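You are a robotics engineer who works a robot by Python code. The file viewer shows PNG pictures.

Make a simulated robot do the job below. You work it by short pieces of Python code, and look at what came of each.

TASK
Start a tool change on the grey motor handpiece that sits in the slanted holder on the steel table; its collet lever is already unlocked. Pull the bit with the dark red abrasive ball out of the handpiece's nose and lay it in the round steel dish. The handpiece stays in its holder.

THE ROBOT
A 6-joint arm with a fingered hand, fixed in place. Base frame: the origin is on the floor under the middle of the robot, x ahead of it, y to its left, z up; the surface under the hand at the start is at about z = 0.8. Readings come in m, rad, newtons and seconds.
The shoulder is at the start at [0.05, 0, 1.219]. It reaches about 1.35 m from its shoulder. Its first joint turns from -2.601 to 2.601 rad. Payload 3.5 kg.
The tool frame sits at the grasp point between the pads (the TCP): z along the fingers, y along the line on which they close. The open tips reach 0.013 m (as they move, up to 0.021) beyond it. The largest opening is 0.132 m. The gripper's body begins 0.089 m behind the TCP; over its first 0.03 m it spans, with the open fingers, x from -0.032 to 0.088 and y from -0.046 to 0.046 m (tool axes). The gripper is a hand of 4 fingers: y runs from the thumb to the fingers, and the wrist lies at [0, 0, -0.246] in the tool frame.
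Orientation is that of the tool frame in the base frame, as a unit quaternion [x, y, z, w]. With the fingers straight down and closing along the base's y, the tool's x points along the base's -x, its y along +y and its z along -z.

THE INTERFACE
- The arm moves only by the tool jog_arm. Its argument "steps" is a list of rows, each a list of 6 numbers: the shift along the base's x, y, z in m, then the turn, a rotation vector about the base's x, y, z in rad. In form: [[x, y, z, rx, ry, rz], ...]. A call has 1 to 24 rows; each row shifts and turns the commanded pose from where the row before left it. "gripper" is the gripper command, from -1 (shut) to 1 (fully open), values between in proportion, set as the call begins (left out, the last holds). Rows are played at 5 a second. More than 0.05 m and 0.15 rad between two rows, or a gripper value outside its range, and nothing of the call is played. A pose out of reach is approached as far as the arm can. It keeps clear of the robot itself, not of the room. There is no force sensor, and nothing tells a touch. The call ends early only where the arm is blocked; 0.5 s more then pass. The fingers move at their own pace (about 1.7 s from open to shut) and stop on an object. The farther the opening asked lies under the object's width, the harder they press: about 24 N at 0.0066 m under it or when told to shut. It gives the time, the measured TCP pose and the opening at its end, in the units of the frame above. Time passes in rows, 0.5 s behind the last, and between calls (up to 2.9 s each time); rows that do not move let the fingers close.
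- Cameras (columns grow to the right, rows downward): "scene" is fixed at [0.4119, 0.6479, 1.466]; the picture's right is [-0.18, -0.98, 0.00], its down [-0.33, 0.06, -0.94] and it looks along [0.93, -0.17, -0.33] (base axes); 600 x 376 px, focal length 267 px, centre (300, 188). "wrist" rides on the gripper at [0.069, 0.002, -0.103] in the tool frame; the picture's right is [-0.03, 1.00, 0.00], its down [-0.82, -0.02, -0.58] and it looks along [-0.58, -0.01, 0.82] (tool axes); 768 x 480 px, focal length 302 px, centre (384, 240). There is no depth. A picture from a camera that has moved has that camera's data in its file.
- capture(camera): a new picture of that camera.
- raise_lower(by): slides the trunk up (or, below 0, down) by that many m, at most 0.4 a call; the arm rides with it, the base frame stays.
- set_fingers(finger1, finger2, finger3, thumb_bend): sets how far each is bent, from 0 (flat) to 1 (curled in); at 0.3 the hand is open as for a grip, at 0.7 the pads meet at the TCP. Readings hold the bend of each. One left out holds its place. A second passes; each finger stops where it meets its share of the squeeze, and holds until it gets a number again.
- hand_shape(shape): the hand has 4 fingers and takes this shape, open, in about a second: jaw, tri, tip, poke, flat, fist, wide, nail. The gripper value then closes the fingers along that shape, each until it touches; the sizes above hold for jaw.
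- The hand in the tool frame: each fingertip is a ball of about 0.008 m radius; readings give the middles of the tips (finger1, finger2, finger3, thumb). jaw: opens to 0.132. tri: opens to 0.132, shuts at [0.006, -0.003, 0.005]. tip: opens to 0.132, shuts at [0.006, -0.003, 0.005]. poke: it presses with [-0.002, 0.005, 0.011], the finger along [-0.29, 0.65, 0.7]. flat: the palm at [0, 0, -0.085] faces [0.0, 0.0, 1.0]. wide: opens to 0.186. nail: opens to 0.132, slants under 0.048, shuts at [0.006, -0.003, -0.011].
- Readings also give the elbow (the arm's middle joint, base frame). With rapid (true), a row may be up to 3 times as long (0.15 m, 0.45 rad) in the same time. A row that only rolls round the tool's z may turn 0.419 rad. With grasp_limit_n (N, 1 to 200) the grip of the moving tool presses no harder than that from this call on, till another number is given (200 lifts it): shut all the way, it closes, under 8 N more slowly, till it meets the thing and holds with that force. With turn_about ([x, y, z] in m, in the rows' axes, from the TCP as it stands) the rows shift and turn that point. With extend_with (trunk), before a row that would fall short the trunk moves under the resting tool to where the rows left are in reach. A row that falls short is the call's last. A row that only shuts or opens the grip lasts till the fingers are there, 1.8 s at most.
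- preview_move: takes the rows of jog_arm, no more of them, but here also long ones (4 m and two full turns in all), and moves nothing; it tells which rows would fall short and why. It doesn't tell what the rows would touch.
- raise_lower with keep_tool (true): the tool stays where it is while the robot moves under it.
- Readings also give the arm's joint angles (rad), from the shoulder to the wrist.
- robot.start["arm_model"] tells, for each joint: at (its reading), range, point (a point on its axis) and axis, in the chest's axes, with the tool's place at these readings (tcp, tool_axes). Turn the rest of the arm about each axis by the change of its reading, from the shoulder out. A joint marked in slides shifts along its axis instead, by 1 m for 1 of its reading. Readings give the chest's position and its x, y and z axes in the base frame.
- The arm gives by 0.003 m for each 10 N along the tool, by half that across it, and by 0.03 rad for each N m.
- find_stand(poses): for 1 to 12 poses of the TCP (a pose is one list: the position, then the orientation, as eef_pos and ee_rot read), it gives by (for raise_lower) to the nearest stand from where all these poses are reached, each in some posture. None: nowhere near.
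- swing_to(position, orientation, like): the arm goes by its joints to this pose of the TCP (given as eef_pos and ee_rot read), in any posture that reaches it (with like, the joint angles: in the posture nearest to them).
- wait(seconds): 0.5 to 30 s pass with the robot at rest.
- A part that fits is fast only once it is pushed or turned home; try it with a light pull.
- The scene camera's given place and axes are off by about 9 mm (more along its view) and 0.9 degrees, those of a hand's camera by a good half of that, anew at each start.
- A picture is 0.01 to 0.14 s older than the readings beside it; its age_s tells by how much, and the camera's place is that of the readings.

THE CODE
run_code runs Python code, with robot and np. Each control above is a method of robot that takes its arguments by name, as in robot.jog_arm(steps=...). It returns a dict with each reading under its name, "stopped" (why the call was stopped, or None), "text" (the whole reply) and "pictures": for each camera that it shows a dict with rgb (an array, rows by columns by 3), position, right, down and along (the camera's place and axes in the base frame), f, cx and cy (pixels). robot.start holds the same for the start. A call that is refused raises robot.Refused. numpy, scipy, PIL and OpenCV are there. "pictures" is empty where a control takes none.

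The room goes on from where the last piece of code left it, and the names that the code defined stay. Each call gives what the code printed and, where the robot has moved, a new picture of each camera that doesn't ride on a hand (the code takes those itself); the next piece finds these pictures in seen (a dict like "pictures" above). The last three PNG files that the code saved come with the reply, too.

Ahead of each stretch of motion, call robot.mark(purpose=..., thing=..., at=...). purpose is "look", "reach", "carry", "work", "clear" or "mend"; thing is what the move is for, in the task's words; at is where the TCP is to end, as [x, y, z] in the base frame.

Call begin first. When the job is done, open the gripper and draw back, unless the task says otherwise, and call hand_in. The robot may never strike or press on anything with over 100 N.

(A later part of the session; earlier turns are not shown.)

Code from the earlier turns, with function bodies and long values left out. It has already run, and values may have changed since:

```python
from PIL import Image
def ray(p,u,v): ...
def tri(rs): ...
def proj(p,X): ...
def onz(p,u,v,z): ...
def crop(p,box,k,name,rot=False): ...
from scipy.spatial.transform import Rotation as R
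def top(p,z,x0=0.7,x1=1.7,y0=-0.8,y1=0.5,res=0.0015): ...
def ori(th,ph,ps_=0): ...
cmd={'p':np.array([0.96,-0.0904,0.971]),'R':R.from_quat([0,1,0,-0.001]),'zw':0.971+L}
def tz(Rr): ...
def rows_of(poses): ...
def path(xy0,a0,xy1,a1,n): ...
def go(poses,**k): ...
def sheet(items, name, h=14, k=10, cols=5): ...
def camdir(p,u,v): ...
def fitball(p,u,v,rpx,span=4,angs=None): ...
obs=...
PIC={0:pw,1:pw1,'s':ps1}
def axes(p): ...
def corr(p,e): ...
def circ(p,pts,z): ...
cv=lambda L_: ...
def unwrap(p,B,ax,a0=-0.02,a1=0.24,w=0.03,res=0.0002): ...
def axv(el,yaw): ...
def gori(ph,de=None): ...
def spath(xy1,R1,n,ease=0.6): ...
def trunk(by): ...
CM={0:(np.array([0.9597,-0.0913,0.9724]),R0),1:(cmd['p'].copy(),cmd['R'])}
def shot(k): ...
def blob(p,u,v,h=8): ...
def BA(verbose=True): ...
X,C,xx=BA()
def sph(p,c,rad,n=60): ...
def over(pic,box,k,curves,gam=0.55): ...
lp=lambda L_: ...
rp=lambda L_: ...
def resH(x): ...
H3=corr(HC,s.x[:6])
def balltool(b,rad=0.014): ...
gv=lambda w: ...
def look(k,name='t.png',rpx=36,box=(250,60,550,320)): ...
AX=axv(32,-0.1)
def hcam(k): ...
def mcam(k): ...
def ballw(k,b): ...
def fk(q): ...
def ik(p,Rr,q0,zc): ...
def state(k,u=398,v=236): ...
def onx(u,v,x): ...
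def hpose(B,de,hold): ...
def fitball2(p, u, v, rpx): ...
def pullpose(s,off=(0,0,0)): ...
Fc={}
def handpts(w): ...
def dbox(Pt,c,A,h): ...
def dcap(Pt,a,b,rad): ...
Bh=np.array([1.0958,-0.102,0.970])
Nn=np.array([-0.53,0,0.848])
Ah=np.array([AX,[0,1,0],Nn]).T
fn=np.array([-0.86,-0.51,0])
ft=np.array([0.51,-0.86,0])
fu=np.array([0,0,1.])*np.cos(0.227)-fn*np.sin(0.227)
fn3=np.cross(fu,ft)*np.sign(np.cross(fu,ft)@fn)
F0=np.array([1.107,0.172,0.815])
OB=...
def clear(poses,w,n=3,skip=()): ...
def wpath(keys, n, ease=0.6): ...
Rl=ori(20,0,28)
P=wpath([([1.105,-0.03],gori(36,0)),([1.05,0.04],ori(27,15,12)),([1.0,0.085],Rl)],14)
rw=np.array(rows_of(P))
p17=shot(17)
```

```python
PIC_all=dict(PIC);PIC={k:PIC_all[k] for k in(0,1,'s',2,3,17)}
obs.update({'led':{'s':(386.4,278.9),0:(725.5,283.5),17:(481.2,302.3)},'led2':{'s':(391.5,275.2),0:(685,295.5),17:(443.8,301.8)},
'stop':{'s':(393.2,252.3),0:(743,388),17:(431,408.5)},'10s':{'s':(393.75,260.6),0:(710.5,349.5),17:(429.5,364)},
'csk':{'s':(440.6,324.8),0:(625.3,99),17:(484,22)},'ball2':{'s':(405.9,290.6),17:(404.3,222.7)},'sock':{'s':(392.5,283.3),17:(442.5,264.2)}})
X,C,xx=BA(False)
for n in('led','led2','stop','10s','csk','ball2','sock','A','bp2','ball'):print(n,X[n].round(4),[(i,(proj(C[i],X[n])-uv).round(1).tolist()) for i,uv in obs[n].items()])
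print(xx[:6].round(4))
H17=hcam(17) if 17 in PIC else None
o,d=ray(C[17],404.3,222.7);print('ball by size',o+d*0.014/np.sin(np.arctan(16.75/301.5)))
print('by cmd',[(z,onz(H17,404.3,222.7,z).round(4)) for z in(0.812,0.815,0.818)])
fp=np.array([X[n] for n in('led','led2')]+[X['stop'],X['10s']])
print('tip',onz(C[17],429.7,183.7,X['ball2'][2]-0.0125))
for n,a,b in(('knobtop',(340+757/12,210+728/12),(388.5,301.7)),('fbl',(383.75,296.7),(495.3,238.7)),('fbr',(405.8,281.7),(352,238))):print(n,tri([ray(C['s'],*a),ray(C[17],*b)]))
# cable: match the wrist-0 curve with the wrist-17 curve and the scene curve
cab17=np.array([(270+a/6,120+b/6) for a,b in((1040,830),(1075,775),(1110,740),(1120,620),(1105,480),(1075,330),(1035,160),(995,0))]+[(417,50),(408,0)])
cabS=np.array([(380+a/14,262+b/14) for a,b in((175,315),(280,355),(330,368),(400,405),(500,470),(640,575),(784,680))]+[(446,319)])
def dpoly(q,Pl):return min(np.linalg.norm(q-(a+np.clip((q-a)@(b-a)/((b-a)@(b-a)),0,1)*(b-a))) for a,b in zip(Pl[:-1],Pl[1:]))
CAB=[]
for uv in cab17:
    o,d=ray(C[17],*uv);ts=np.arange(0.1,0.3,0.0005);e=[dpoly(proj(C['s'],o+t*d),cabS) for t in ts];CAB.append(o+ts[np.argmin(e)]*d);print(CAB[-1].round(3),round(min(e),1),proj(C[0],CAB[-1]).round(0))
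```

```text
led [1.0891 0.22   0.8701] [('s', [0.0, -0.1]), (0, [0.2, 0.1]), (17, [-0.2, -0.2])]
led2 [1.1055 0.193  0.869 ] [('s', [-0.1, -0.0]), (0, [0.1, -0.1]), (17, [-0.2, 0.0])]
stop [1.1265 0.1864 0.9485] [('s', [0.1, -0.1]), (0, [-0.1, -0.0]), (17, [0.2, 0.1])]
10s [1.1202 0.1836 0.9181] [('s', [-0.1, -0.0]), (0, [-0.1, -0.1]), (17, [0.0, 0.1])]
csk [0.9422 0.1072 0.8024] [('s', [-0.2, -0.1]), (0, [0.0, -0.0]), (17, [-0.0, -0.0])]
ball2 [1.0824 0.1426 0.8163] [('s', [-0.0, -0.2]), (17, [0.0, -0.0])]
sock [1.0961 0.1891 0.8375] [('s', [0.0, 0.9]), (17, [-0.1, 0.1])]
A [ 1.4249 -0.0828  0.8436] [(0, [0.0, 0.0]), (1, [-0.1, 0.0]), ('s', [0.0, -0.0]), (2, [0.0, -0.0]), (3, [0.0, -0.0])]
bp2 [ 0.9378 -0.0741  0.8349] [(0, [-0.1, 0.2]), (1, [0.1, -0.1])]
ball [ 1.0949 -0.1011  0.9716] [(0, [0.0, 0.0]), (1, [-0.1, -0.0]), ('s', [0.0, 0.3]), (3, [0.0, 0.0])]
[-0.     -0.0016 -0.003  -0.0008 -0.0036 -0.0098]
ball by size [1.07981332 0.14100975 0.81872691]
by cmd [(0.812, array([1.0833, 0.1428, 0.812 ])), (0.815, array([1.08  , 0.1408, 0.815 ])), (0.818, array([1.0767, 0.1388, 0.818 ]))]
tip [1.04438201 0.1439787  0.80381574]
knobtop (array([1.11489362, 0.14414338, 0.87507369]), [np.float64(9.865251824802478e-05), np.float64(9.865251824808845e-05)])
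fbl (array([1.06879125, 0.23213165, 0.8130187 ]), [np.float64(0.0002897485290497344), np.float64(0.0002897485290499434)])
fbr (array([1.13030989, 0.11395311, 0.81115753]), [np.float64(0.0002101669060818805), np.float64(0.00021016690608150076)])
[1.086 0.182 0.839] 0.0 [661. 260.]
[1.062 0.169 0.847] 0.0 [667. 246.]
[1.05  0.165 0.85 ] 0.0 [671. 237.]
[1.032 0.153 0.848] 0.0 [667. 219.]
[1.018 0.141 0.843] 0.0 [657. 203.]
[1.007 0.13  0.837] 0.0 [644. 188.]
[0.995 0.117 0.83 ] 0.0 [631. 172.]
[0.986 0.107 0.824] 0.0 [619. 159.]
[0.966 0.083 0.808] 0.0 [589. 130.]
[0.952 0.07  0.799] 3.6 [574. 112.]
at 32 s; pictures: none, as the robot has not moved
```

```python
print('open PIP',onx(640.5,256.5,0.0295),'DIP',onx(609,195,0.027))
print('0.044 DIP',onx(523,189.5,0.027),'PIP',onx(605.5,246.5,0.0295),'far DIP',onx(499,271,-0.0081))
print('pinch(0.019) DIP',onx(250+983/4,60+512/4,0.027),onx(250+212/4,60+547/4,0.027))
BB=np.array([1.082,0.1425,0.8163])
fn=np.array([-0.887,-0.462,0]);fl=np.array([-0.462,0.887,0]);ez=np.array([0,0,1.])
for n in('led','led2','10s','stop','sock'):print(n,(np.array([fn,fl,ez])@(X[n]-BB)).round(4))
def fchain(ty):
    return np.array([[ty,0.005,0.008],[np.interp(ty,[0.005,0.019,0.030,0.0355,0.074],[0.0205,0.0335,0.042,0.046,0.067]),np.interp(ty,[0.005,0.0355,0.074],[-0.011,-0.013,-0.0174]),0.0095],
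     [np.interp(ty,[0.005,0.030,0.0355,0.074],[0.035,0.046,0.049,0.056]),np.interp(ty,[0.005,0.0355,0.074],[-0.041,-0.048,-0.052]),0.0115],[0.028,-0.095,0.014]])
def handpts2(tys):
    S=[]
    for (sx,sy),ty in zip(((1,1),(-1,1),(-1,-1),(1,-1)),tys):
        ch=fchain(ty)
        for a,b in zip(ch[:-1],ch[1:]):
            for t in np.linspace(0,1,6):
                c=a+t*(b-a);S.append([0.018*sx,c[0]*sy,c[1],c[2]])
    return np.vstack([S,handpts(0.03)[72:]])
lean=np.radians(12.5);fu=ez*np.cos(lean)-fn*np.sin(lean);fn3=fn*np.cos(lean)+ez*np.sin(lean);F0=np.array([1.0995,0.173,0.812])
print([round((X[n]-F0)@fn3,4) for n in('led','led2','10s','stop','sock')])
KT=np.array([1.1149,0.1441,0.875])
def dcyl(Q,top,ax,rad):
    d=Q-top;h=d@ax;rr=np.linalg.norm(d-h[:,None]*ax,axis=1)-rad
    return np.hypot(np.maximum(h,0),np.maximum(rr,0))+np.minimum(np.maximum(h,rr),0)
OB['box']=lambda Q:dbox(Q,F0+0.105*fu-0.07*fn3,np.array([fn3,fl,fu]).T,np.array([0.072,0.067,0.115]))
OB['knob']=lambda Q:dcyl(Q,KT,fn3,0.014)
OB['plug']=lambda Q:dcap(Q,X['sock'],CAB[1]*0.85+X['sock']*0.15,0.0062)
OB['cable']=lambda Q:np.min([dcap(Q,a,b,0.003) for a,b in zip(CAB[1:-2],CAB[2:-1])],0)
def clr(p,Rr,S,keys=('box','knob','plug','cable')):
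    Q=p+Rr.apply(S[:,:3]);return [float((OB[k](Q)-S[:,3]).min()) for k in keys]+[float((Q[:,2]-0.802-S[:,3]).min())]
def o3(head,th,ph): return ori(th,-ph,head)   # ph>0: wrist leans to the right
res=[]
for name,hx,tys in(('+x pinch',0.018,[0.025]*4),('-x pinch',-0.018,[0.025]*4),('cage',0,[0.016]*4)):
    S=handpts2(tys);best=[]
    for head in range(-30,125,10):
        for th in range(-10,65,5):
            for ph in range(-10,50,5):
                Rr=o3(head,th,ph)
                for zo in(0.005,0.002):
                    c=clr(BB-Rr.apply([hx,0,zo]),Rr,S)
                    if c[4]>0.0005:best.append((round(min(c[:4]),4),head,th,ph,zo,np.round(c,4).tolist()))
    best.sort(reverse=True);print(name)
    for b in best[:6]:print('  ',b)
```

```text
open PIP [ 0.0295      0.05276159 -0.05070293] DIP [ 0.027       0.06659661 -0.01774487]
0.044 DIP [ 0.027       0.04229704 -0.01325619] PIP [ 0.0295      0.04757152 -0.04708425] far DIP [-0.0081      0.04199562 -0.01233822]
pinch(0.019) DIP [ 0.027       0.0340791  -0.01192473] [ 0.027      -0.02735712 -0.0163804 ]
led [-0.0422  0.0655  0.0538]
led2 [-0.0442  0.034   0.0527]
10s [-0.0529  0.0188  0.1018]
stop [-0.0597  0.0183  0.1322]
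sock [-0.0341  0.0348  0.0212]
[np.float64(0.0003), np.float64(-0.0019), np.float64(0.0002), np.float64(0.0002), np.float64(0.0012)]
+x pinch
   (0.0008, -10, 60, 10, 0.005, [0.0014, 0.0135, 0.0008, 0.005, 0.0005])
   (-0.0, 0, 55, 10, 0.005, [0.0009, 0.0166, -0.0, 0.0011, 0.0038])
   (-0.0001, 0, 60, 5, 0.005, [0.0017, 0.017, -0.0001, 0.0055, 0.0018])
   (-0.0004, -10, 60, 5, 0.005, [-0.0004, 0.0134, 0.0015, 0.0073, 0.0018])
   (-0.0008, 0, 60, 10, 0.005, [0.0036, 0.017, 0.0006, -0.0008, 0.0005])
   (-0.0008, 0, 60, 0, 0.005, [-0.0003, 0.0169, -0.0008, 0.0081, 0.0026])
-x pinch
   (-0.003, -20, -5, 10, 0.005, [-0.0028, 0.0052, -0.003, 0.0042, 0.002])
   (-0.0031, 30, 0, -10, 0.005, [0.0198, 0.0171, -0.0031, -0.0004, 0.002])
   (-0.0033, 30, -5, -10, 0.005, [0.0173, 0.012, -0.0033, -0.0011, 0.002])
   (-0.0034, 30, -10, -10, 0.005, [-0.0019, 0.0062, -0.0034, -0.0023, 0.002])
   (-0.0042, -20, -10, 10, 0.005, [-0.0042, 0.0002, -0.003, 0.0033, 0.002])
   (-0.0045, 20, 0, -10, 0.005, [0.0154, 0.0227, -0.0045, 0.0044, 0.002])
cage
   (-0.0033, 20, 0, 20, 0.005, [0.0017, 0.0058, -0.0019, -0.0033, 0.0008])
   (-0.0047, 0, 15, 0, 0.005, [-0.0023, 0.0219, -0.0047, -0.0027, 0.0016])
   (-0.0055, 30, 0, 20, 0.005, [0.0005, 0.009, -0.0055, 0.0001, 0.0008])
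   (-0.0058, 20, 0, 15, 0.005, [0.0014, 0.0091, -0.0042, -0.0058, 0.0022])
   (-0.006, 10, 0, 20, 0.005, [-0.0001, 0.0021, -0.0031, -0.006, 0.0008])
   (-0.0061, 20, -5, 15, 0.005, [0.0006, 0.0049, -0.0038, -0.0061, 0.0006])
at 32 s; pictures: none, as the robot has not moved
```

```python
def fchain(ty):
    if ty is None:return np.array([[-0.012,-0.025,0.008],[0.006,-0.014,0.0095],[0.027,-0.04,0.0115],[0.028,-0.095,0.014]])
    return np.array([[ty,0.005,0.008],[np.interp(ty,[0.005,0.019,0.030,0.0355,0.074],[0.0205,0.033,0.042,0.046,0.067]),np.interp(ty,[0.005,0.0355,0.074],[-0.011,-0.013,-0.0174]),0.0095],
     [np.interp(ty,[0.005,0.019,0.030,0.0355,0.074],[0.035,0.043,0.0475,0.049,0.053]),np.interp(ty,[0.005,0.0355,0.074],[-0.041,-0.048,-0.051]),0.0115],[0.028,-0.095,0.014]])
TIP=np.array([1.0444,0.144,0.8038])
OB['shank']=lambda Q:dcap(Q,BB,TIP,0.0015)
KEYS=('box','knob','plug','cable','shank','plate','stand','clamp','wing')
def search(hx,hy,tys,heads,ths,phs,zo=0.005,top=4):
    S=handpts2(tys);best=[]
    for head in heads:
        for th in ths:
            for ph in phs:
                Rr=o3(head,th,ph);p=BB-Rr.apply([hx,hy,zo]);Q=p+Rr.apply(S[:,:3])
                if (Q[:,2]-0.802-S[:,3]).min()<0.001:continue
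                c=clr(p,Rr,S,KEYS);best.append((round(min(min(c[:4]),c[4]+0.004,min(c[5:9])-0.004),4),head,th,ph,np.round(np.array(c)*1000,1).tolist()))
    best.sort(reverse=True)
    for b in best[:top]:print('  ',b)
H_=range(-20,130,10);T_=range(0,66,5);F_=range(-10,36,5)
for name,hx,hy,tys in(('f2 closed, f3 closed',0.018,0,[0.025,0.008,0.008,0.025]),('f2 curled',0.018,0,[0.025,None,0.025,0.025]),('f2 curled, off-centre',0.018,0.012,[0.037,None,0.025,0.013]),('f2 closed, off-centre',0.018,0.012,[0.037,0.008,0.008,0.013])):
    print(name);search(hx,hy,tys,H_,T_,F_)
```

```text
f2 closed, f3 closed
   (0.0026, -10, 60, -5, [3.4, 9.1, 2.6, 2.9, 15.1, 164.2, 163.9, 174.5, 188.3, 1.8])
   (0.0023, 0, 60, 5, [8.0, 10.2, 2.3, 5.5, 15.4, 146.4, 138.4, 157.6, 156.9, 1.8])
   (0.0023, 0, 55, -5, [4.2, 10.5, 2.3, 9.2, 15.5, 155.8, 155.1, 166.4, 175.5, 5.1])
   (0.0022, 0, 55, 0, [4.8, 10.3, 2.2, 6.5, 15.5, 151.0, 150.5, 162.4, 165.5, 6.3])
f2 curled
   (0.005, 10, 55, -5, [10.6, 14.5, 5.0, 7.2, 15.2, 148.7, 148.0, 158.1, 162.0, 5.1])
   (0.0046, 10, 50, -10, [8.9, 11.6, 4.6, 8.5, 15.3, 154.2, 152.9, 162.5, 173.5, 3.5])
   (0.0045, 20, 45, -10, [7.5, 11.0, 4.5, 6.4, 14.5, 150.0, 148.2, 157.2, 153.0, 3.2])
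   (0.0044, 20, 50, -5, [8.5, 13.1, 5.5, 4.4, 14.2, 144.4, 127.0, 142.8, 132.7, 4.9])
f2 curled, off-centre
   (0.005, 10, 60, -10, [8.7, 18.6, 6.0, 5.0, 15.4, 146.1, 143.1, 149.0, 161.8, 1.6])
   (0.0043, 0, 60, -10, [5.0, 19.1, 4.3, 6.9, 15.4, 153.9, 148.2, 153.9, 167.6, 1.6])
   (0.0039, 10, 55, -10, [8.8, 15.2, 3.9, 6.1, 15.4, 146.9, 144.0, 150.0, 161.2, 3.8])
   (0.0033, 0, 60, -5, [6.8, 19.3, 3.3, 7.0, 15.5, 148.8, 143.2, 149.1, 164.6, 2.3])
f2 closed, off-centre
   (0.0033, 0, 60, -5, [6.8, 10.6, 3.3, 6.3, 15.5, 149.1, 148.8, 157.8, 165.3, 2.3])
   (0.003, 10, 55, -5, [8.5, 9.5, 3.3, 3.0, 15.2, 142.7, 138.6, 151.8, 150.1, 5.1])
   (0.0029, 10, 55, -10, [8.8, 9.5, 2.9, 6.1, 15.4, 146.9, 146.2, 157.2, 161.2, 3.8])
   (0.0027, 0, 60, 0, [8.6, 10.7, 2.7, 5.0, 15.5, 144.6, 144.4, 154.1, 156.1, 2.6])
at 32 s; pictures: none, as the robot has not moved
```

```python
def fchain(ty):
    return np.array([[ty,0.005,0.008],[np.interp(ty,[0.005,0.019,0.030,0.0355,0.074],[0.0205,0.033,0.042,0.046,0.067]),np.interp(ty,[0.005,0.0355,0.074],[-0.011,-0.013,-0.0174]),0.0085],
     [np.interp(ty,[0.005,0.019,0.030,0.0355,0.074],[0.035,0.043,0.0475,0.049,0.053]),np.interp(ty,[0.005,0.0355,0.074],[-0.041,-0.048,-0.051]),0.0108],[0.028,-0.095,0.014]])
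OB['ball']=lambda Q:np.linalg.norm(Q-BB,axis=1)-0.014
K2=('box','knob','plug','cable','shank','ball')
def fpose(n,l,h,head,ty,th=0):
    Rr=ori(th,0,head);return BB+n*fn+l*fl+h*ez-Rr.apply([-0.018,ty,0.005]),Rr
def c2(n,l,h,head,ty,th=0):return np.array(clr(*fpose(n,l,h,head,ty,th),handpts2([ty]*4),K2))*1000
for ty in(0.066,0.070,0.074):
  for head in(27,31,35):
    best=max(((min(np.min([c2(n,l,h,head,ty)[:6] for h in(0.04,0.033,0.028,0.022,0.012,0.0)],0)),n,l) for n in np.arange(0.008,0.03,0.002) for l in np.arange(0.012,0.024,0.001)))
    fin=max(((min(c2(-0.003,l,0.0,head,ty)[:6]),l) for l in np.arange(0.021,0.028,0.0005)))
    print(ty,head,'descent',np.round(best,4),'final',np.round(fin,4),c2(-0.003,fin[1],0.0,head,ty).round(1))
```

```text
0.066 27 descent [0.6629 0.028  0.012 ] final [0.8308 0.023 ] [16.9 16.5  0.8  3.9  3.8  0.8  6.3]
0.066 31 descent [1.4164 0.016  0.019 ] final [0.8335 0.023 ] [16.9 15.3  0.8  6.1  2.9  0.8  6.3]
0.066 35 descent [2.5367 0.016  0.02  ] final [0.81  0.023] [16.9 14.   0.8  6.3  2.3  0.9  6.3]
0.07 27 descent [0.6629 0.028  0.012 ] final [1.4523 0.024 ] [16.9 16.3  1.5  4.9  4.2  1.5  6.3]
0.07 31 descent [1.4164 0.016  0.019 ] final [1.4223 0.024 ] [16.9 14.8  1.4  7.2  3.2  1.5  6.3]
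0.07 35 descent [2.5367 0.016  0.02  ] final [1.3697 0.024 ] [16.9 13.3  1.4  7.4  2.5  1.5  6.3]
0.074 27 descent [0.6629 0.028  0.012 ] final [1.9267 0.025 ] [16.9 15.7  2.   6.   4.6  1.9  6.3]
0.074 31 descent [1.4164 0.016  0.019 ] final [1.9562 0.025 ] [16.9 14.3  2.   7.9  3.5  2.   6.3]
0.074 35 descent [2.5367 0.016  0.02  ] final [1.9305 0.025 ] [16.9 12.9  1.9  8.1  2.7  2.   6.3]
at 32 s; pictures: none, as the robot has not moved
```

```python
HEAD=32.;TY=0.070
pd,Rd=fpose(0.016,0.019,0,HEAD,TY);print(pd)
P=spath(pd[:2],Rd,7);print(clear(P,0.124,4));print([np.round(np.array(clr(p_,R_,handpts2([TY]*4),K2))*1000) for p_,R_ in P[-3:]])
pv=robot.preview_move(steps=rows_of(P))['text'];print(pv)
if pv.startswith('every row'):
    robot.mark(purpose='mend',thing='bit with the dark red abrasive ball',at=[float(a) for a in pd])
    r=go(P,gripper=gv(0.124))
    r=trunk(pd[2]+0.048-cmd['p'][2]);p18=shot(18)
    Image.fromarray(over(p18,(0,0,768,480),2,[],gam=0.7)).save('w.png')
    H=hcam(18)
    cur=[(sph(H,BB,0.014,40),(0,255,0)),([proj(H,q) for q in CAB[:-2]+[X['sock'],TIP,KT]],(255,255,0))]+[(sph(H3,t,0.008,30),(255,0,0)) for t in r['fingertips']]
    Image.fromarray(over(p18,(380,40,620,300),6,cur,gam=0.55)).save('t.png')
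```

```text
[1.08085948 0.08305909 0.8213    ]
[('cable', (0.0199, 5, [-0.018, 0.07, 0.005])), ('plug', (0.0247, 6, [-0.018, 0.07, 0.005])), ('knob', (0.0407, 6, [-0.018, 0.067, -0.008])), ('ball', (0.0442, 6, [-0.018, 0.07, 0.005]))]
[array([64., 59., 32., 20., 64., 54., 67.]), array([54., 48., 27., 20., 59., 47., 67.]), array([49., 41., 25., 21., 57., 44., 68.])]
every row is in reach
fingertips at the last pose, as now bent (base frame): [[1.048, 0.104, 0.88], [1.078, 0.123, 0.879], [1.116, 0.062, 0.88], [1.086, 0.043, 0.88]]
time_s: 33.6
eef_pos: [1.0821, 0.0833, 0.884]
ee_rot: [-0.276, 0.961, -0.003, -0.004]
grip_width: 0.1237
shape: jaw
bend: [0.32, 0.33, 0.33, 0.32]
fingertips: [[0.0178, 0.0704, 0.0052], [-0.0179, 0.0699, 0.0045], [-0.0183, -0.0704, 0.0049], [0.0174, -0.0702, 0.005]]
joint angles: [-0.082, 0.0, 0.255, 0.302, -0.007, -1.576, -2.051]
elbow: [0.984, 0.0752, 1.1286]
joints allow a turn about the tool's z of: [5.061, -0.873]
trunk travel left (down, up): [-0.796, 0.174]
chest position: [-0.0012, 0.0005, 1.1299]
chest axes: [[1.0, 0.0, 0.0], [0.0, 1.0, -0.0001], [0.0, 0.0001, 1.0]]
cmd [1.0809 0.0831 0.8826] rot err [-0.008   0.006   0.0008]
time_s: 34.3
eef_pos: [1.0817, 0.0833, 0.8704]
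ee_rot: [-0.276, 0.961, -0.003, -0.003]
grip_width: 0.1237
shape: jaw
bend: [0.32, 0.33, 0.33, 0.32]
fingertips: [[0.0178, 0.0704, 0.0052], [-0.0179, 0.0699, 0.0045], [-0.0183, -0.0704, 0.0049], [0.0174, -0.0702, 0.005]]
joint angles: [-0.082, 0.0, 0.253, 0.302, -0.007, -1.574, -2.049]
elbow: [0.9841, 0.0785, 1.1181]
trunk travel left (down, up): [-0.782, 0.188]
chest position: [-0.0002, 0.0001, 1.1163]
chest axes: [[1.0, 0.0, 0.0], [0.0, 1.0, 0.0], [0.0, 0.0, 1.0]]
cmd [1.0809 0.0831 0.8693]
at 34 s; pictures: scene, w.png, t.png
```

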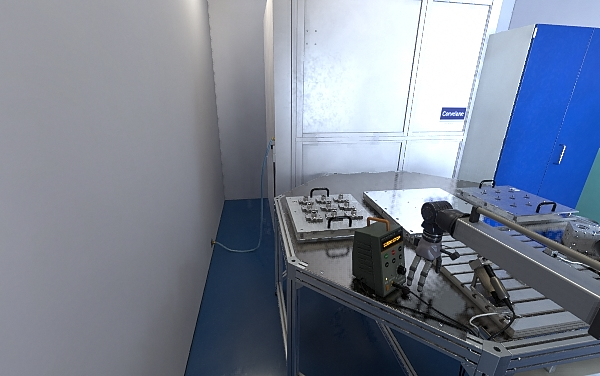

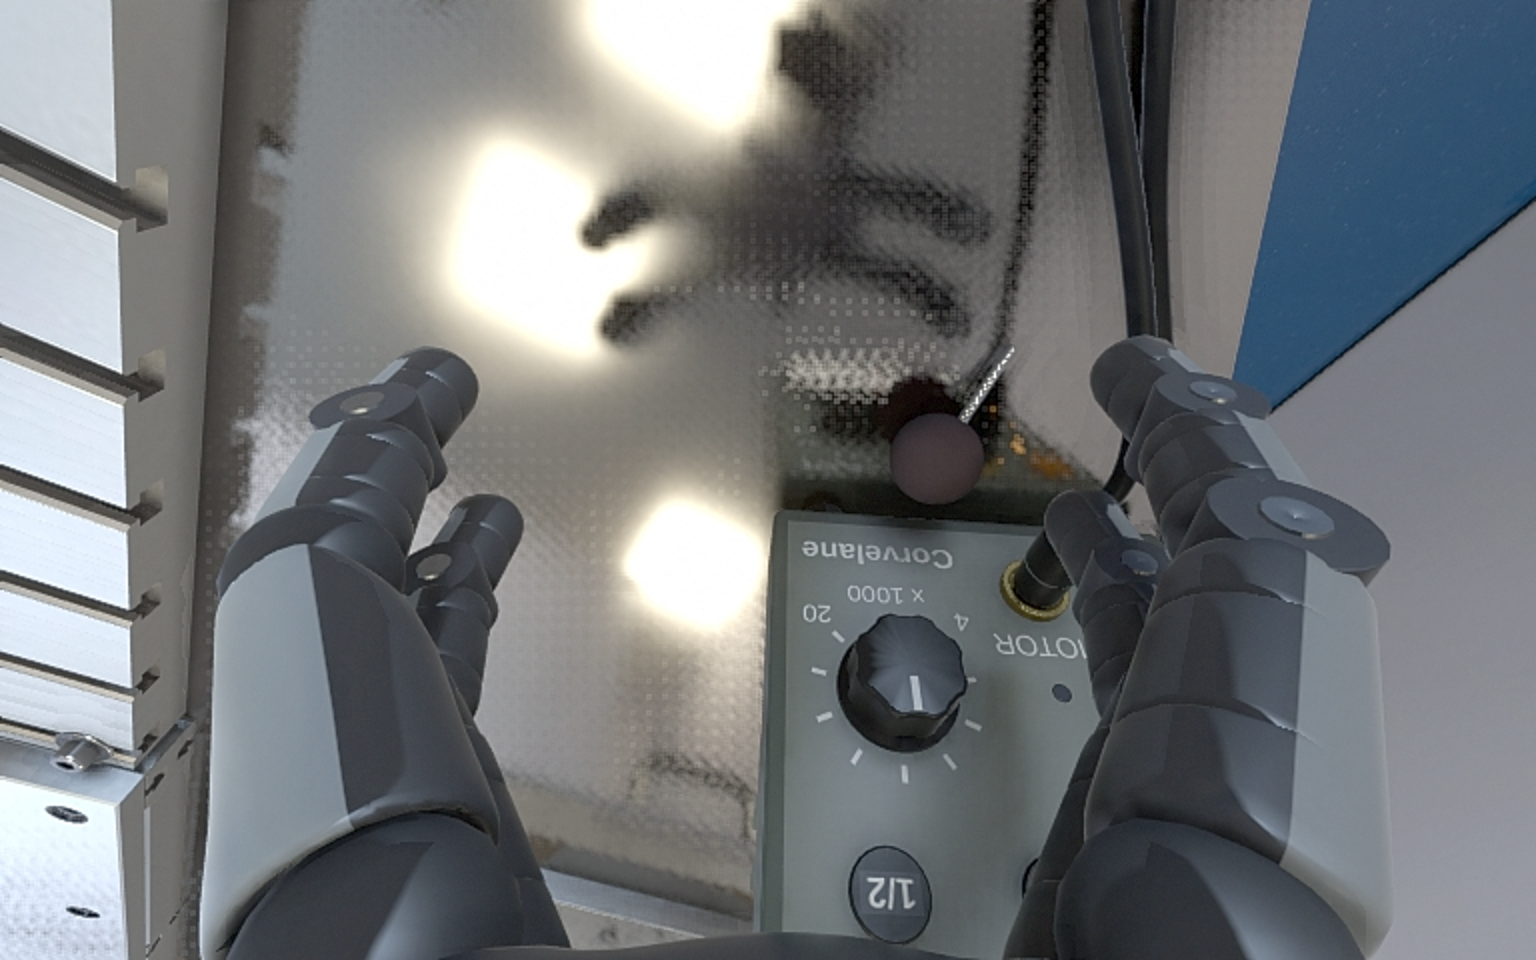

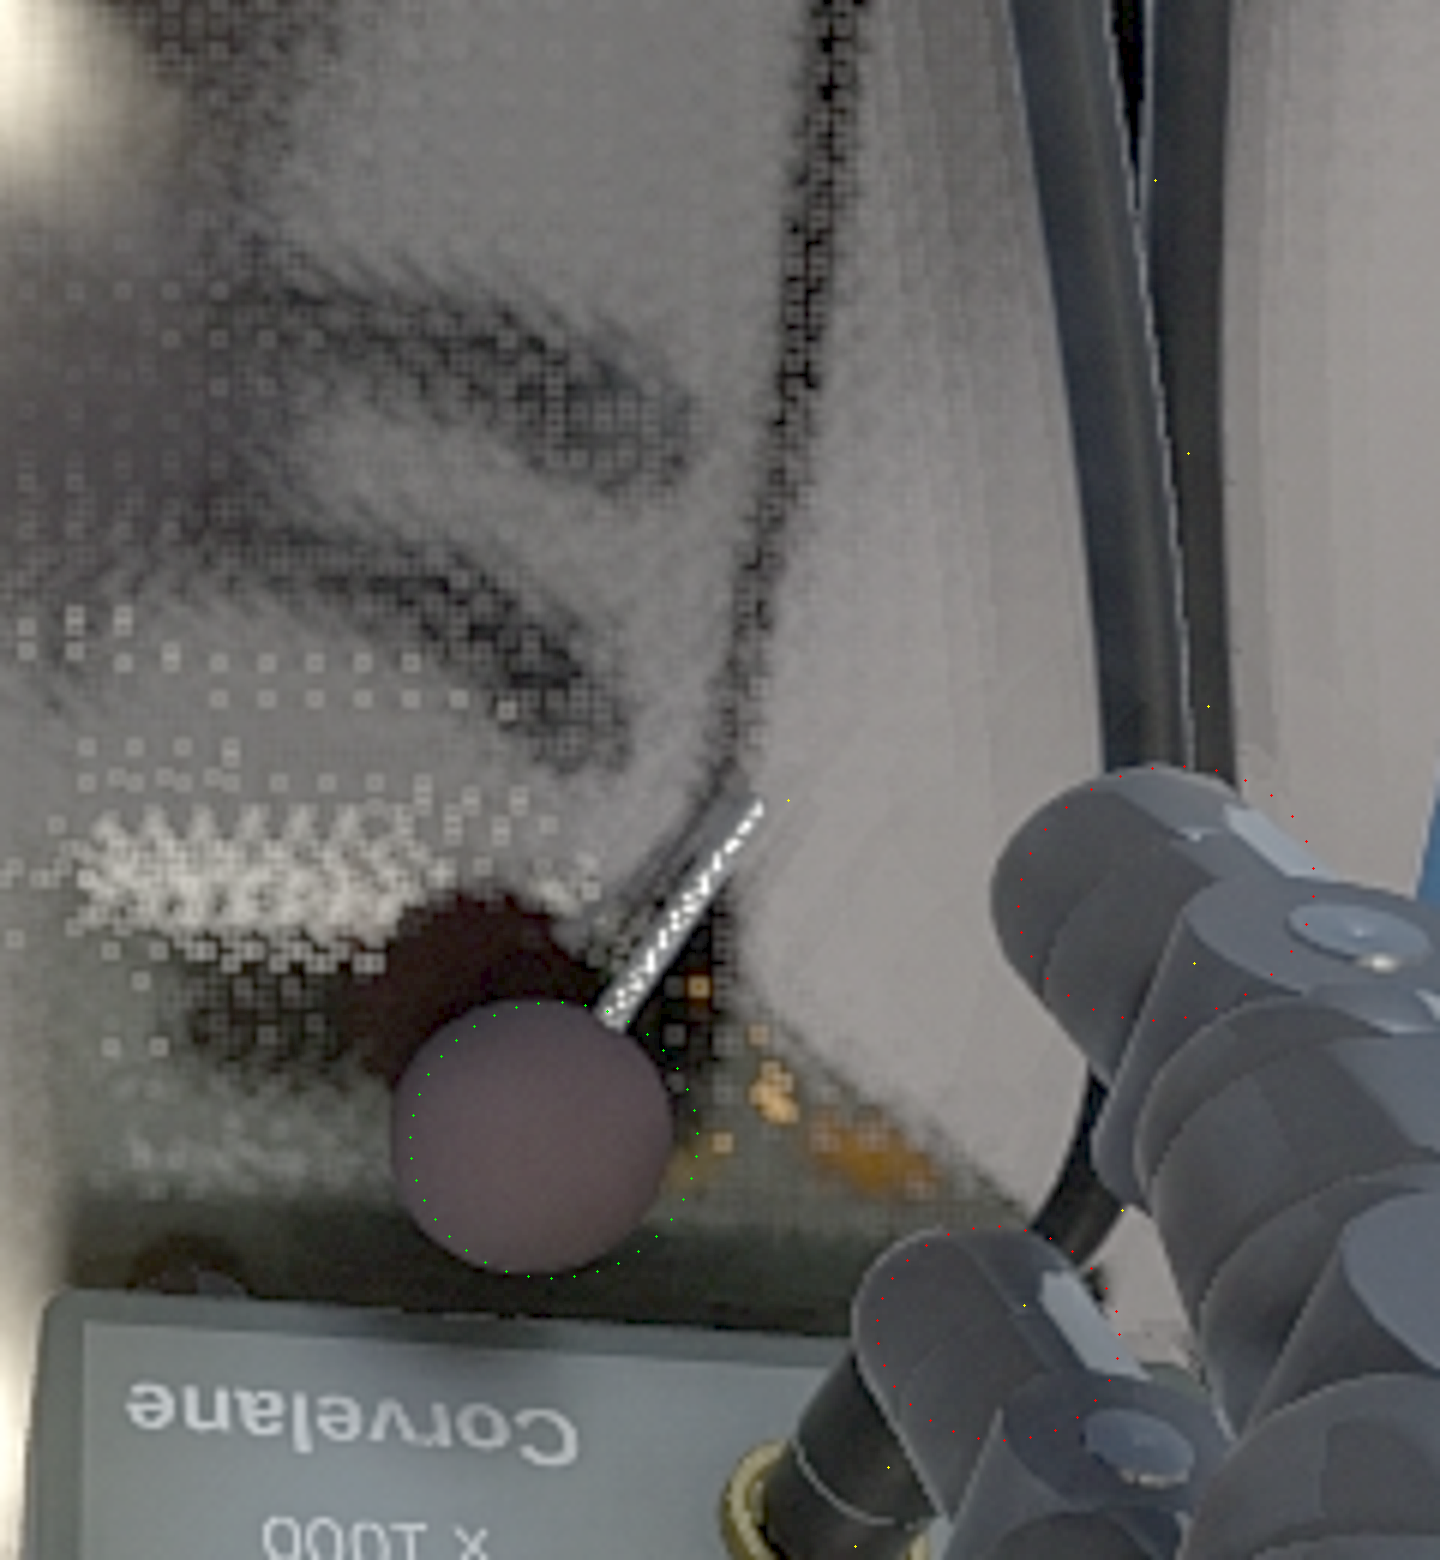

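```python
PIC={k:PIC[k] for k in(0,1,'s',2,3,17,18)}
obs['ball2'][18]=(468.6,229.3);obs['led2'][18]=(531,346.5);obs['sock'][18]=(518,293);obs['A'][18]=blob(p18,33,407,h=12);obs['C'][18]=blob(p18,41.5,456,h=11)
obs['knob']={17:(388.5,301.7),18:(455.5,332)};obs['fbr']={17:(352,238),18:(389.2,256.2),'s':(405.8,281.7)};obs['tip']={17:(429.7,183.7),18:(507,173.3)}
X,C,xx=BA(False)
for n in('led2','csk','ball2','sock','A','C','knob','fbr','tip'):print(n,X[n].round(4),[(i,(proj(C[i],X[n])-uv).round(1).tolist()) for i,uv in obs[n].items()])
cab18=np.array([(551.5,0)]+[(380+a/6,40+b/6) for a,b in((1060,0),(1090,200),(1120,400),(1140,600),(1147,760),(1140,950),(1110,1110),(1080,1200),(1060,1240),(1000,1310),(888,1430),(828,1518))])
cab0=np.array([(480+a/4,b/4) for a,b in((760,985),(768,930),(735,860),(660,760),(560,650),(470,560),(400,460),(330,330))])
CAB=[]
for uv in cab17[:-1]:
    o,d=ray(C[17],*uv);ts=np.arange(0.1,0.3,0.0003);e=np.array([[dpoly(proj(C[18],o+t*d),cab18),dpoly(proj(C['s'],o+t*d),cabS),dpoly(proj(C[0],o+t*d),cab0)] for t in ts])
    j=np.argmin(e[:,0]**2+e[:,1]**2);CAB.append(o+ts[j]*d);print((np.array([fn,fl,ez])@(CAB[-1]-X['ball2'])).round(4),e[j].round(1))
# the hand's true pose in the fitted frame, from the camera
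def handpose(q):
    Rr=R.from_matrix(axes(q)@axes(H3).T);return q['position']-Rr.apply(H3['position']),Rr
ph,Rh=handpose(C[18]);print('hand',ph.round(4),'cmd',cmd['p'].round(4),(Rh*cmd['R'].inv()).as_rotvec().round(4))
ph7,Rh7=handpose(C[17]);print('17',(ph7-CM[17][0]).round(4),(Rh7*CM[17][1].inv()).as_rotvec().round(4))
print('ball in tool',Rh.inv().apply(X['ball2']-ph).round(4),'by size',balltool((468.6,229.3,np.arctan(23/301.5*np.cos(0.274)))).round(4))
```

```text
led2 [1.1042 0.1922 0.8695] [('s', [-0.0, 0.0]), (0, [0.3, -0.2]), (17, [-0.1, 0.1]), (18, [-0.2, -0.0])]
csk [0.9416 0.1066 0.8028] [('s', [-0.2, -0.1]), (0, [0.1, 0.0]), (17, [-0.1, -0.1])]
ball2 [1.0818 0.1424 0.8166] [('s', [-0.2, -0.2]), (17, [0.3, 0.2]), (18, [-0.2, -0.2])]
sock [1.0946 0.1878 0.8379] [('s', [0.3, 1.0]), (17, [-0.2, -0.2]), (18, [0.1, 0.3])]
A [ 1.4238 -0.083   0.8443] [(0, [0.0, 0.1]), (1, [-0.1, 0.0]), ('s', [0.1, -0.0]), (2, [0.0, -0.0]), (3, [-0.0, -0.0]), (18, [0.1, -0.1])]
C [ 1.5549 -0.0829  0.8442] [(0, [-0.1, 0.1]), (1, [0.1, -0.1]), ('s', [0.0, -0.1]), (2, [0.1, 0.0]), (3, [0.1, -0.0]), (18, [-0.1, 0.1])]
knob [1.1102 0.1413 0.8768] [(17, [-0.4, -0.4]), (18, [0.2, 0.2])]
fbr [1.1296 0.1134 0.8117] [(17, [-0.0, -0.0]), (18, [0.0, -0.0]), ('s', [-0.0, -0.1])]
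tip [1.0438 0.1437 0.8039] [(17, [0.1, 0.1]), (18, [-0.1, -0.1])]
[-0.0144  0.0321  0.0263] [ 1.5  0.7 14.2]
[0.0237 0.0288 0.042 ] [0.8 3.  0.1]
[0.0198 0.0346 0.0344] [0.1 0.2 0.2]
[0.0392 0.0326 0.0311] [0.  0.3 0.4]
[0.0566 0.0285 0.0257] [0.1 0.5 1. ]
[0.0726 0.0234 0.0197] [0.1 0.3 0.7]
[0.0881 0.0178 0.0127] [0.  0.4 0.8]
[0.1015 0.0128 0.0068] [0.2 0.4 0.8]
[ 0.1223  0.0027 -0.0289] [38.9  5.6  9.1]
hand [1.0787 0.0827 0.8745] cmd [1.0809 0.0831 0.8693] [-0.0046  0.0034  0.0019]
17 [-0.0019 -0.0009  0.0052] [-0.0022  0.0015  0.0013]
ball in tool [-0.0347  0.049   0.0576] by size [-0.0319  0.0478  0.0531]
at 34 s; pictures: none, as the robot has not moved
```

```python
BB=X['ball2'].copy();TIP=X['tip'].copy();KT=X['knob'].copy()
loc=lambda n,l,h:BB+n*fn+l*fl+h*ez
CAB=[loc(-0.021,0.0335,0.024),loc(0.004,0.0335,0.031)]+CAB[2:8]+[CAB[7]]
OB['plug']=lambda Q:dcap(Q,X['sock'],loc(0.002,0.0335,0.030),0.0062)
DP=np.array([-0.0014,0.0001,0.004]);DR=R.from_rotvec([-0.0046,0.0034,0.0019])
def c3(p,Rr,ty=TY):return (np.array(clr(p+DP,DR*Rr,handpts2([ty]*4),K2))*1000).round(1)
def f2cmd(n,l,h,Rr):return loc(n,l,h)-(DR*Rr).apply([-0.018,TY,0.005])-DP
print('finger2 now',np.array([fn,fl,ez])@(cmd['p']+DP+(DR*cmd['R']).apply([-0.018,TY,0.005])-BB))
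print(K2,'table')
for h in(0.04,0.033,0.028,0.022,0.012,0.0,-0.002):print(h,c3(f2cmd(0.016,0.0193,h,cmd['R']),cmd['R']))
for n,l in((0.011,0.0225),(0.005,0.024),(-0.002,0.0245)):print(n,l,c3(f2cmd(n,l,-0.001,cmd['R']),cmd['R']))
pd=f2cmd(0.016,0.0193,-0.0005,cmd['R']);print(pd-cmd['p'])
r=go([(np.r_[cmd['p'][:2]+s*(pd-cmd['p'])[:2],cmd['p'][2]],cmd['R']) for s in(0.6,1)])
r=trunk(pd[2]-cmd['p'][2]);p19=shot(19)
def pred(k):
    p,Rr=CM[k];q=dict(PIC[k]);Rr=DR*Rr;q['position']=p+np.array([-0.0022,-0.0004,0.0052])+Rr.apply(H3['position'])
    for n in('right','down','along'):q[n]=Rr.apply(H3[n])
    return q
H=pred(19)
cur=[(sph(H,BB,0.014,40),(0,255,0)),([proj(H,q) for q in CAB[:-2]+[X['sock'],TIP,KT]],(255,255,0))]+[(sph(H3,t,0.008,30),(255,0,0)) for t in r['fingertips']]
Image.fromarray(over(p19,(400,130,640,400),5,cur,gam=0.55)).save('t.png')
Image.fromarray(over(p19,(0,0,768,480),2,[],gam=0.7)).save('w.png')
crop(robot.capture(camera='scene')['pictures']['scene'],(370,230,460,320),12,'s.png')
```

```text
finger2 now [0.01716425 0.01972635 0.05144329]
('box', 'knob', 'plug', 'cable', 'shank', 'ball') table
0.04 [44.4 33.5  8.1  5.3 36.7 25.2 46.6]
0.033 [42.9 32.1  6.   3.5 30.2 19.4 39.6]
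0.028 [41.8 31.2  5.8  2.  25.6 15.6 34.6]
0.022 [40.5 30.2  6.6  2.4 20.2 11.4 28.6]
0.012 [38.3 28.6  8.1  4.5 11.3  5.8 18.6]
0.0 [35.7 26.8 10.2  6.8  2.1  2.5  6.6]
-0.002 [35.3 26.7 10.5  7.2  1.   2.2  4.6]
0.011 0.0225 [30.6 22.   5.3  5.7  5.8  2.2  5.6]
0.005 0.024 [24.8 16.2  2.2  5.4  4.9  1.6  5.6]
-0.002 0.0245 [18.   9.5  1.5  6.2  2.6  1.7  5.6]
[ 0.00122448  0.00016174 -0.05194329]
time_s: 34.7
eef_pos: [1.0832, 0.0827, 0.871]
ee_rot: [-0.276, 0.961, -0.003, -0.003]
grip_width: 0.1237
shape: jaw
bend: [0.32, 0.33, 0.33, 0.32]
fingertips: [[0.0178, 0.0704, 0.0052], [-0.0179, 0.0699, 0.0045], [-0.0183, -0.0704, 0.0049], [0.0174, -0.0702, 0.005]]
joint angles: [-0.082, 0.0, 0.255, 0.302, -0.007, -1.574, -2.049]
elbow: [0.983, 0.0748, 1.1138]
joints allow a turn about the tool's z of: [5.061, -0.873]
trunk travel left (down, up): [-0.782, 0.188]
chest position: [-0.0006, -0.0003, 1.1174]
chest axes: [[1.0, 0.0, 0.0], [0.0, 1.0, 0.0], [0.0, 0.0, 1.0]]
cmd [1.0821 0.0832 0.8693] rot err [-0.0074  0.0041  0.0008]
time_s: 35.9
eef_pos: [1.0825, 0.0818, 0.819]
ee_rot: [-0.276, 0.961, -0.003, -0.003]
grip_width: 0.1237
shape: jaw
bend: [0.32, 0.33, 0.33, 0.32]
fingertips: [[0.0178, 0.0704, 0.0052], [-0.0179, 0.0699, 0.0045], [-0.0183, -0.0704, 0.0049], [0.0174, -0.0702, 0.005]]
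joint angles: [-0.082, 0.0, 0.255, 0.302, -0.007, -1.574, -2.051]
elbow: [0.9842, 0.0752, 1.0656]
trunk travel left (down, up): [-0.731, 0.239]
chest position: [-0.0005, 0.0006, 1.0637]
chest axes: [[1.0, 0.0, 0.0001], [0.0, 1.0, 0.0], [-0.0001, 0.0, 1.0]]
cmd [1.0821 0.0832 0.8174]
at 36 s; pictures: scene, t.png, w.png, s.png
```

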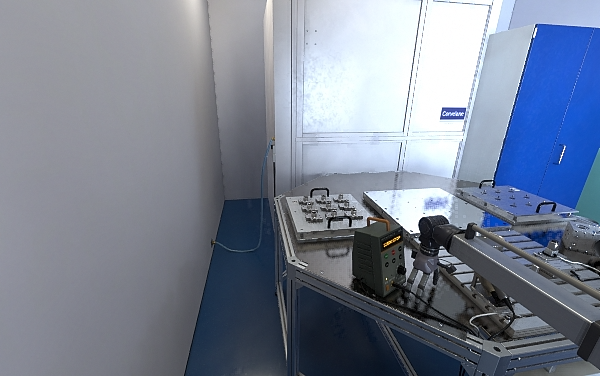

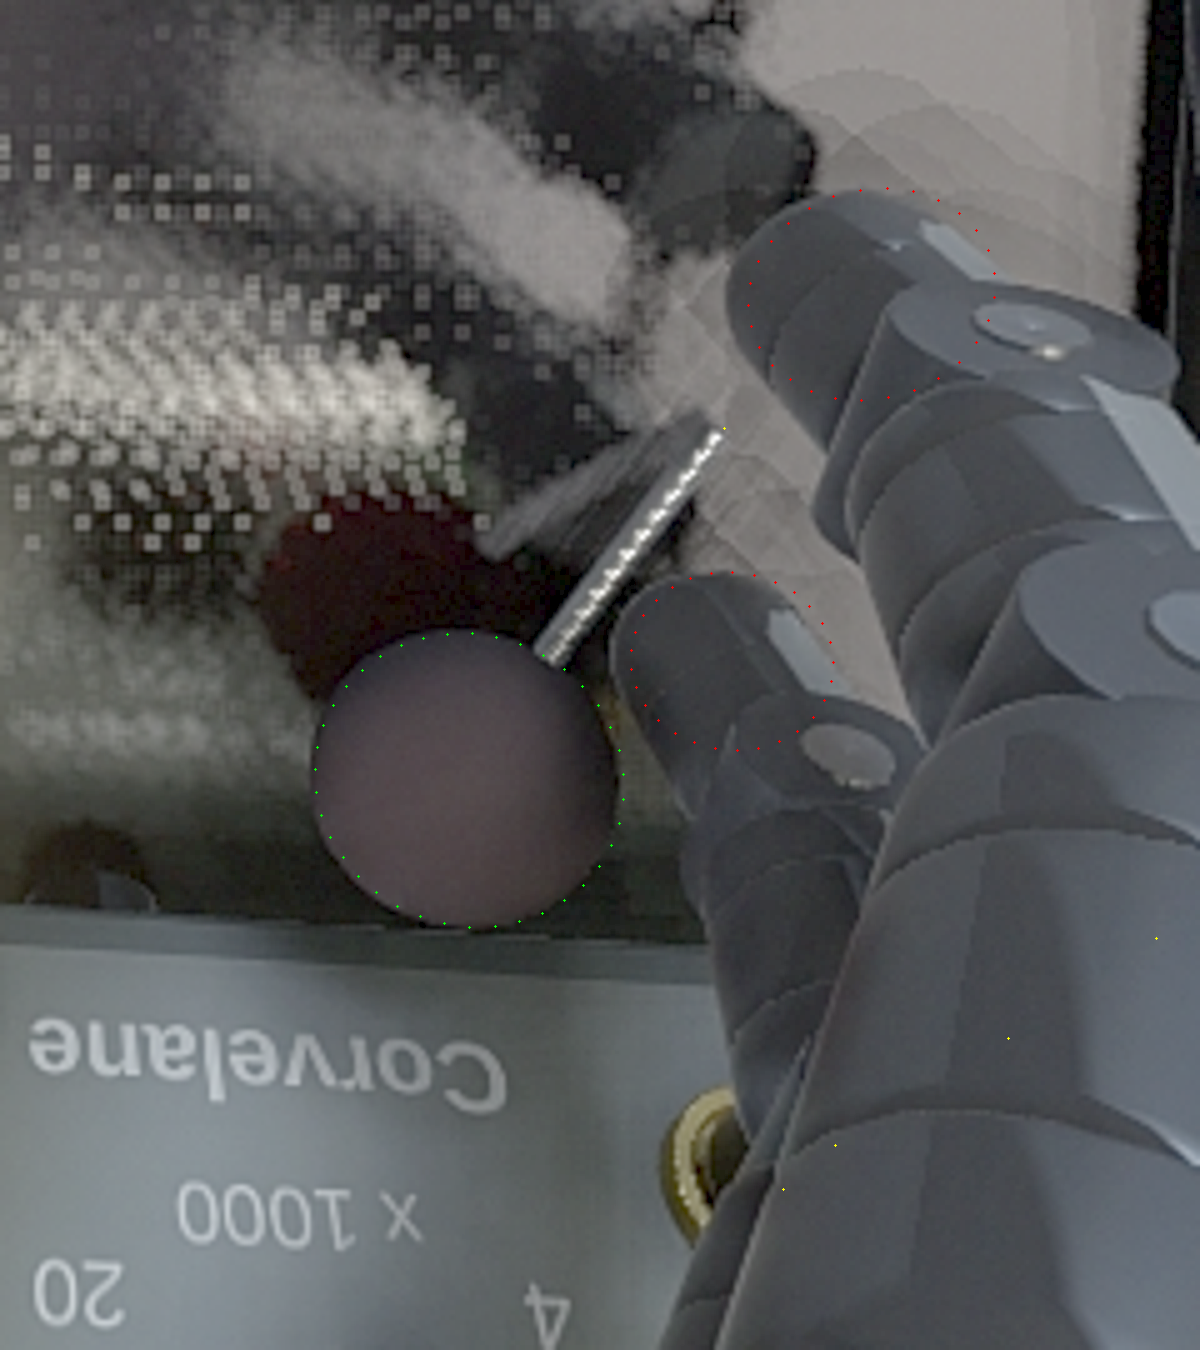

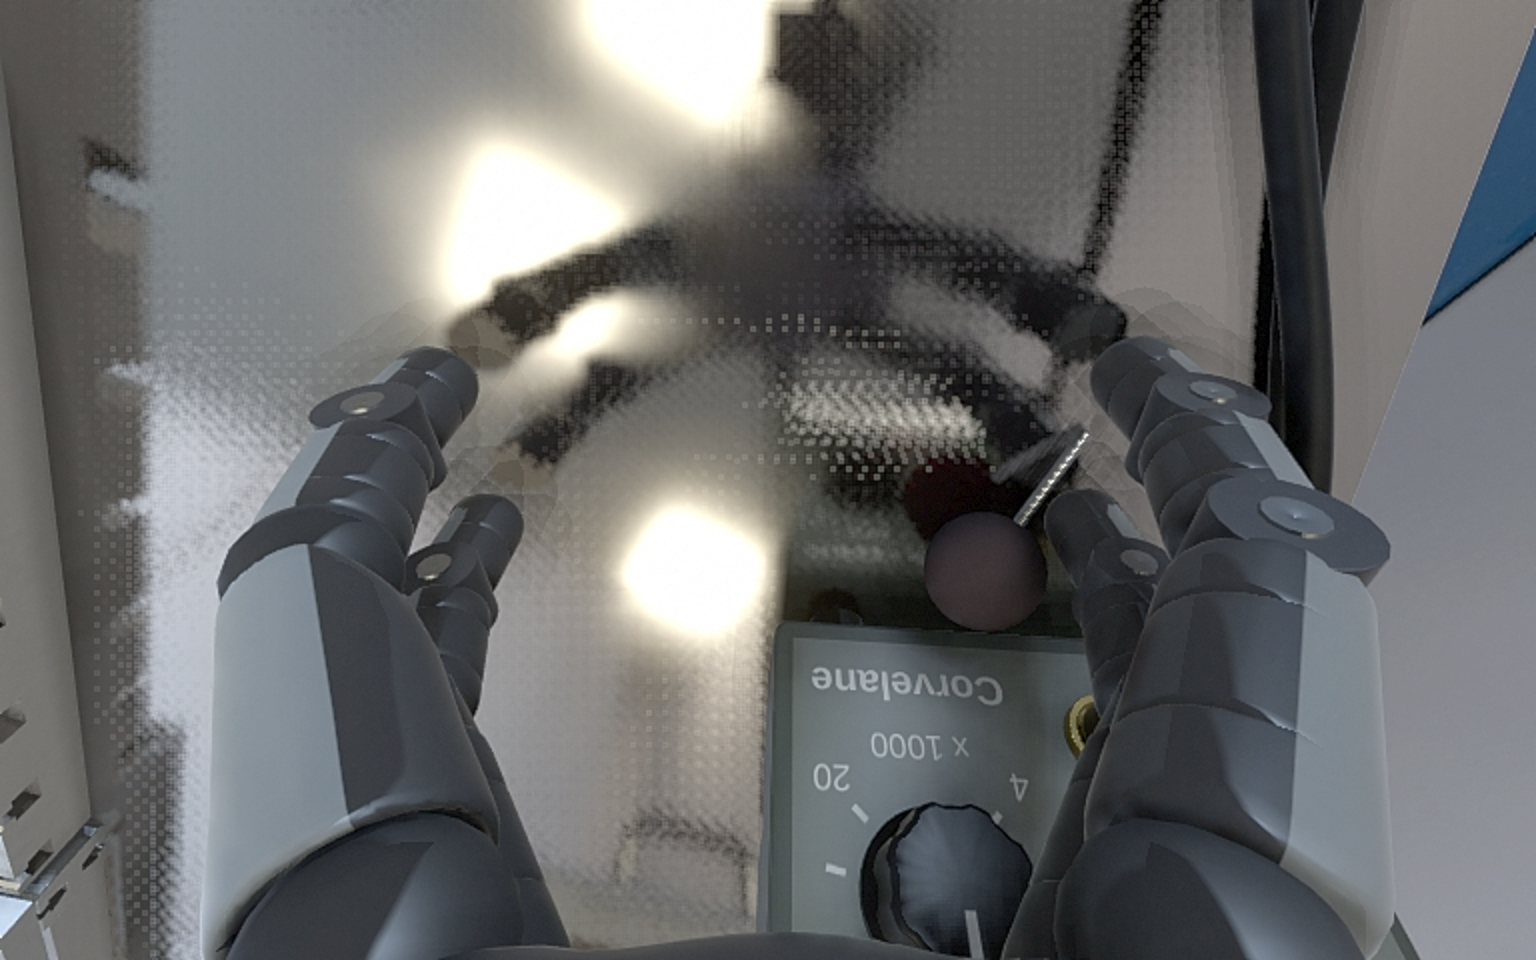

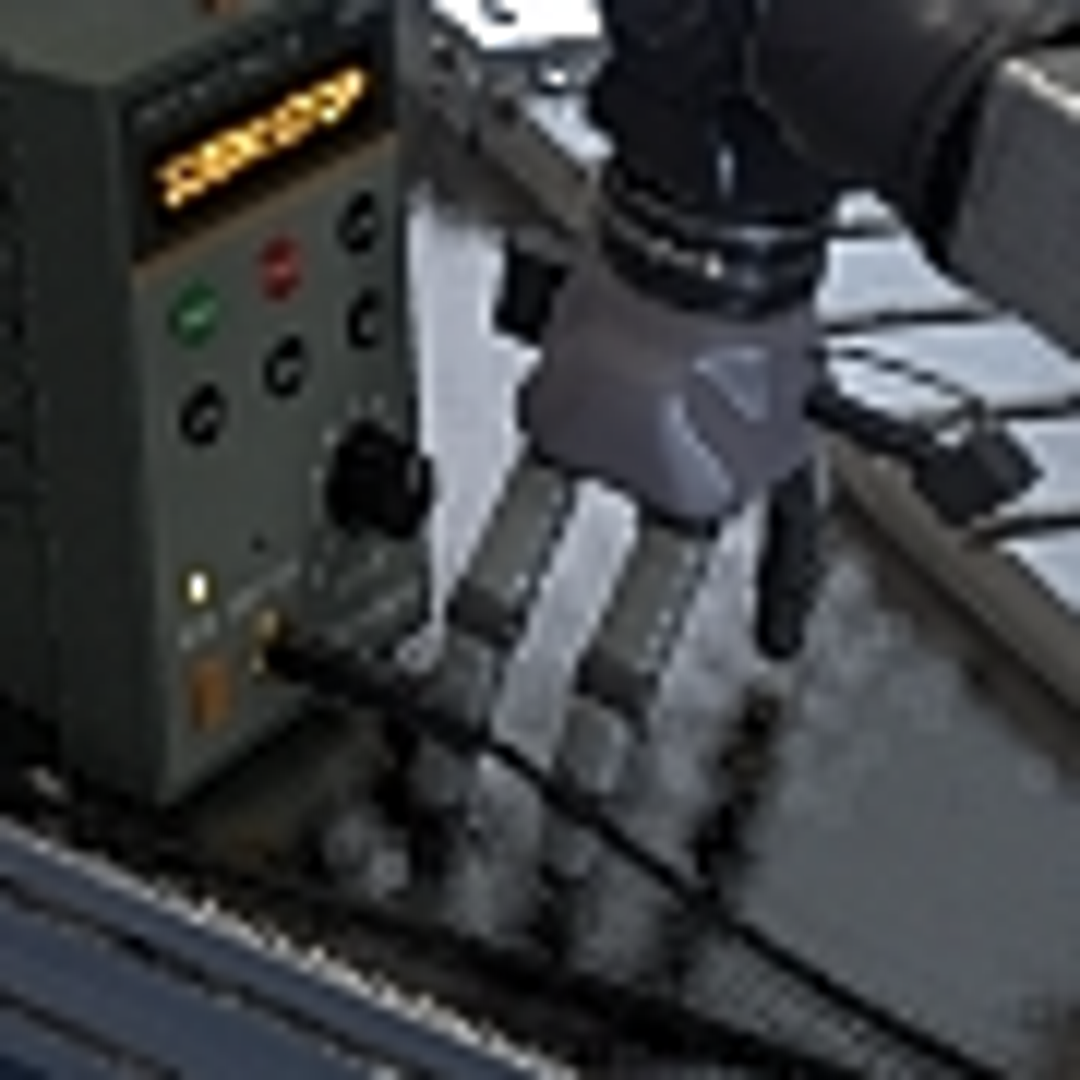

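```python
P=[]
for n,l in((0.0135,0.0218),(0.009,0.0238),(0.003,0.025),(-0.003,0.025)):
    q=f2cmd(n,l,0,cmd['R']);P.append((np.r_[q[:2],cmd['p'][2]],cmd['R']))
print([c3(*p_) for p_ in P])
r=go(P);p20=shot(20);H=pred(20)
cur=[(sph(H,BB,0.014,40),(0,255,0))]+[(sph(H3,t,0.008,30),(255,0,0)) for t in r['fingertips']]
Image.fromarray(over(p20,(400,130,640,400),5,cur,gam=0.55)).save('t.png')
crop(robot.capture(camera='scene')['pictures']['scene'],(370,230,460,320),12,'s.png')
```

```text
[array([33.2, 24.5,  6.9,  5.4,  4.5,  2.9,  6.1]), array([28.8, 20.2,  3.3,  5. ,  7.7,  2.7,  6.1]), array([22.9, 14.5,  1. ,  4.4,  4.6,  2.4,  6.1]), array([17.1,  8.7,  0.7,  6.1,  3.1,  2.4,  6.1])]
time_s: 37.1
eef_pos: [1.0971, 0.0946, 0.8193]
ee_rot: [-0.279, 0.96, -0.003, -0.003]
grip_width: 0.1238
shape: jaw
bend: [0.32, 0.34, 0.33, 0.32]
fingertips: [[0.0178, 0.0704, 0.0052], [-0.0176, 0.0677, 0.0059], [-0.0183, -0.0704, 0.0049], [0.0174, -0.0702, 0.005]]
joint angles: [-0.093, 0.0, 0.262, 0.311, -0.007, -1.574, -2.044]
elbow: [0.9984, 0.0861, 1.0635]
joints allow a turn about the tool's z of: [4.887, -0.873]
trunk travel left (down, up): [-0.731, 0.239]
chest position: [-0.0005, 0.0003, 1.0637]
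chest axes: [[1.0, 0.0, 0.0001], [0.0, 1.0, 0.0003], [-0.0001, -0.0003, 1.0]]
cmd [1.0963 0.0971 0.8174] rot err [-0.0074  0.0041  0.0072]
at 37 s; pictures: scene, t.png, s.png
```

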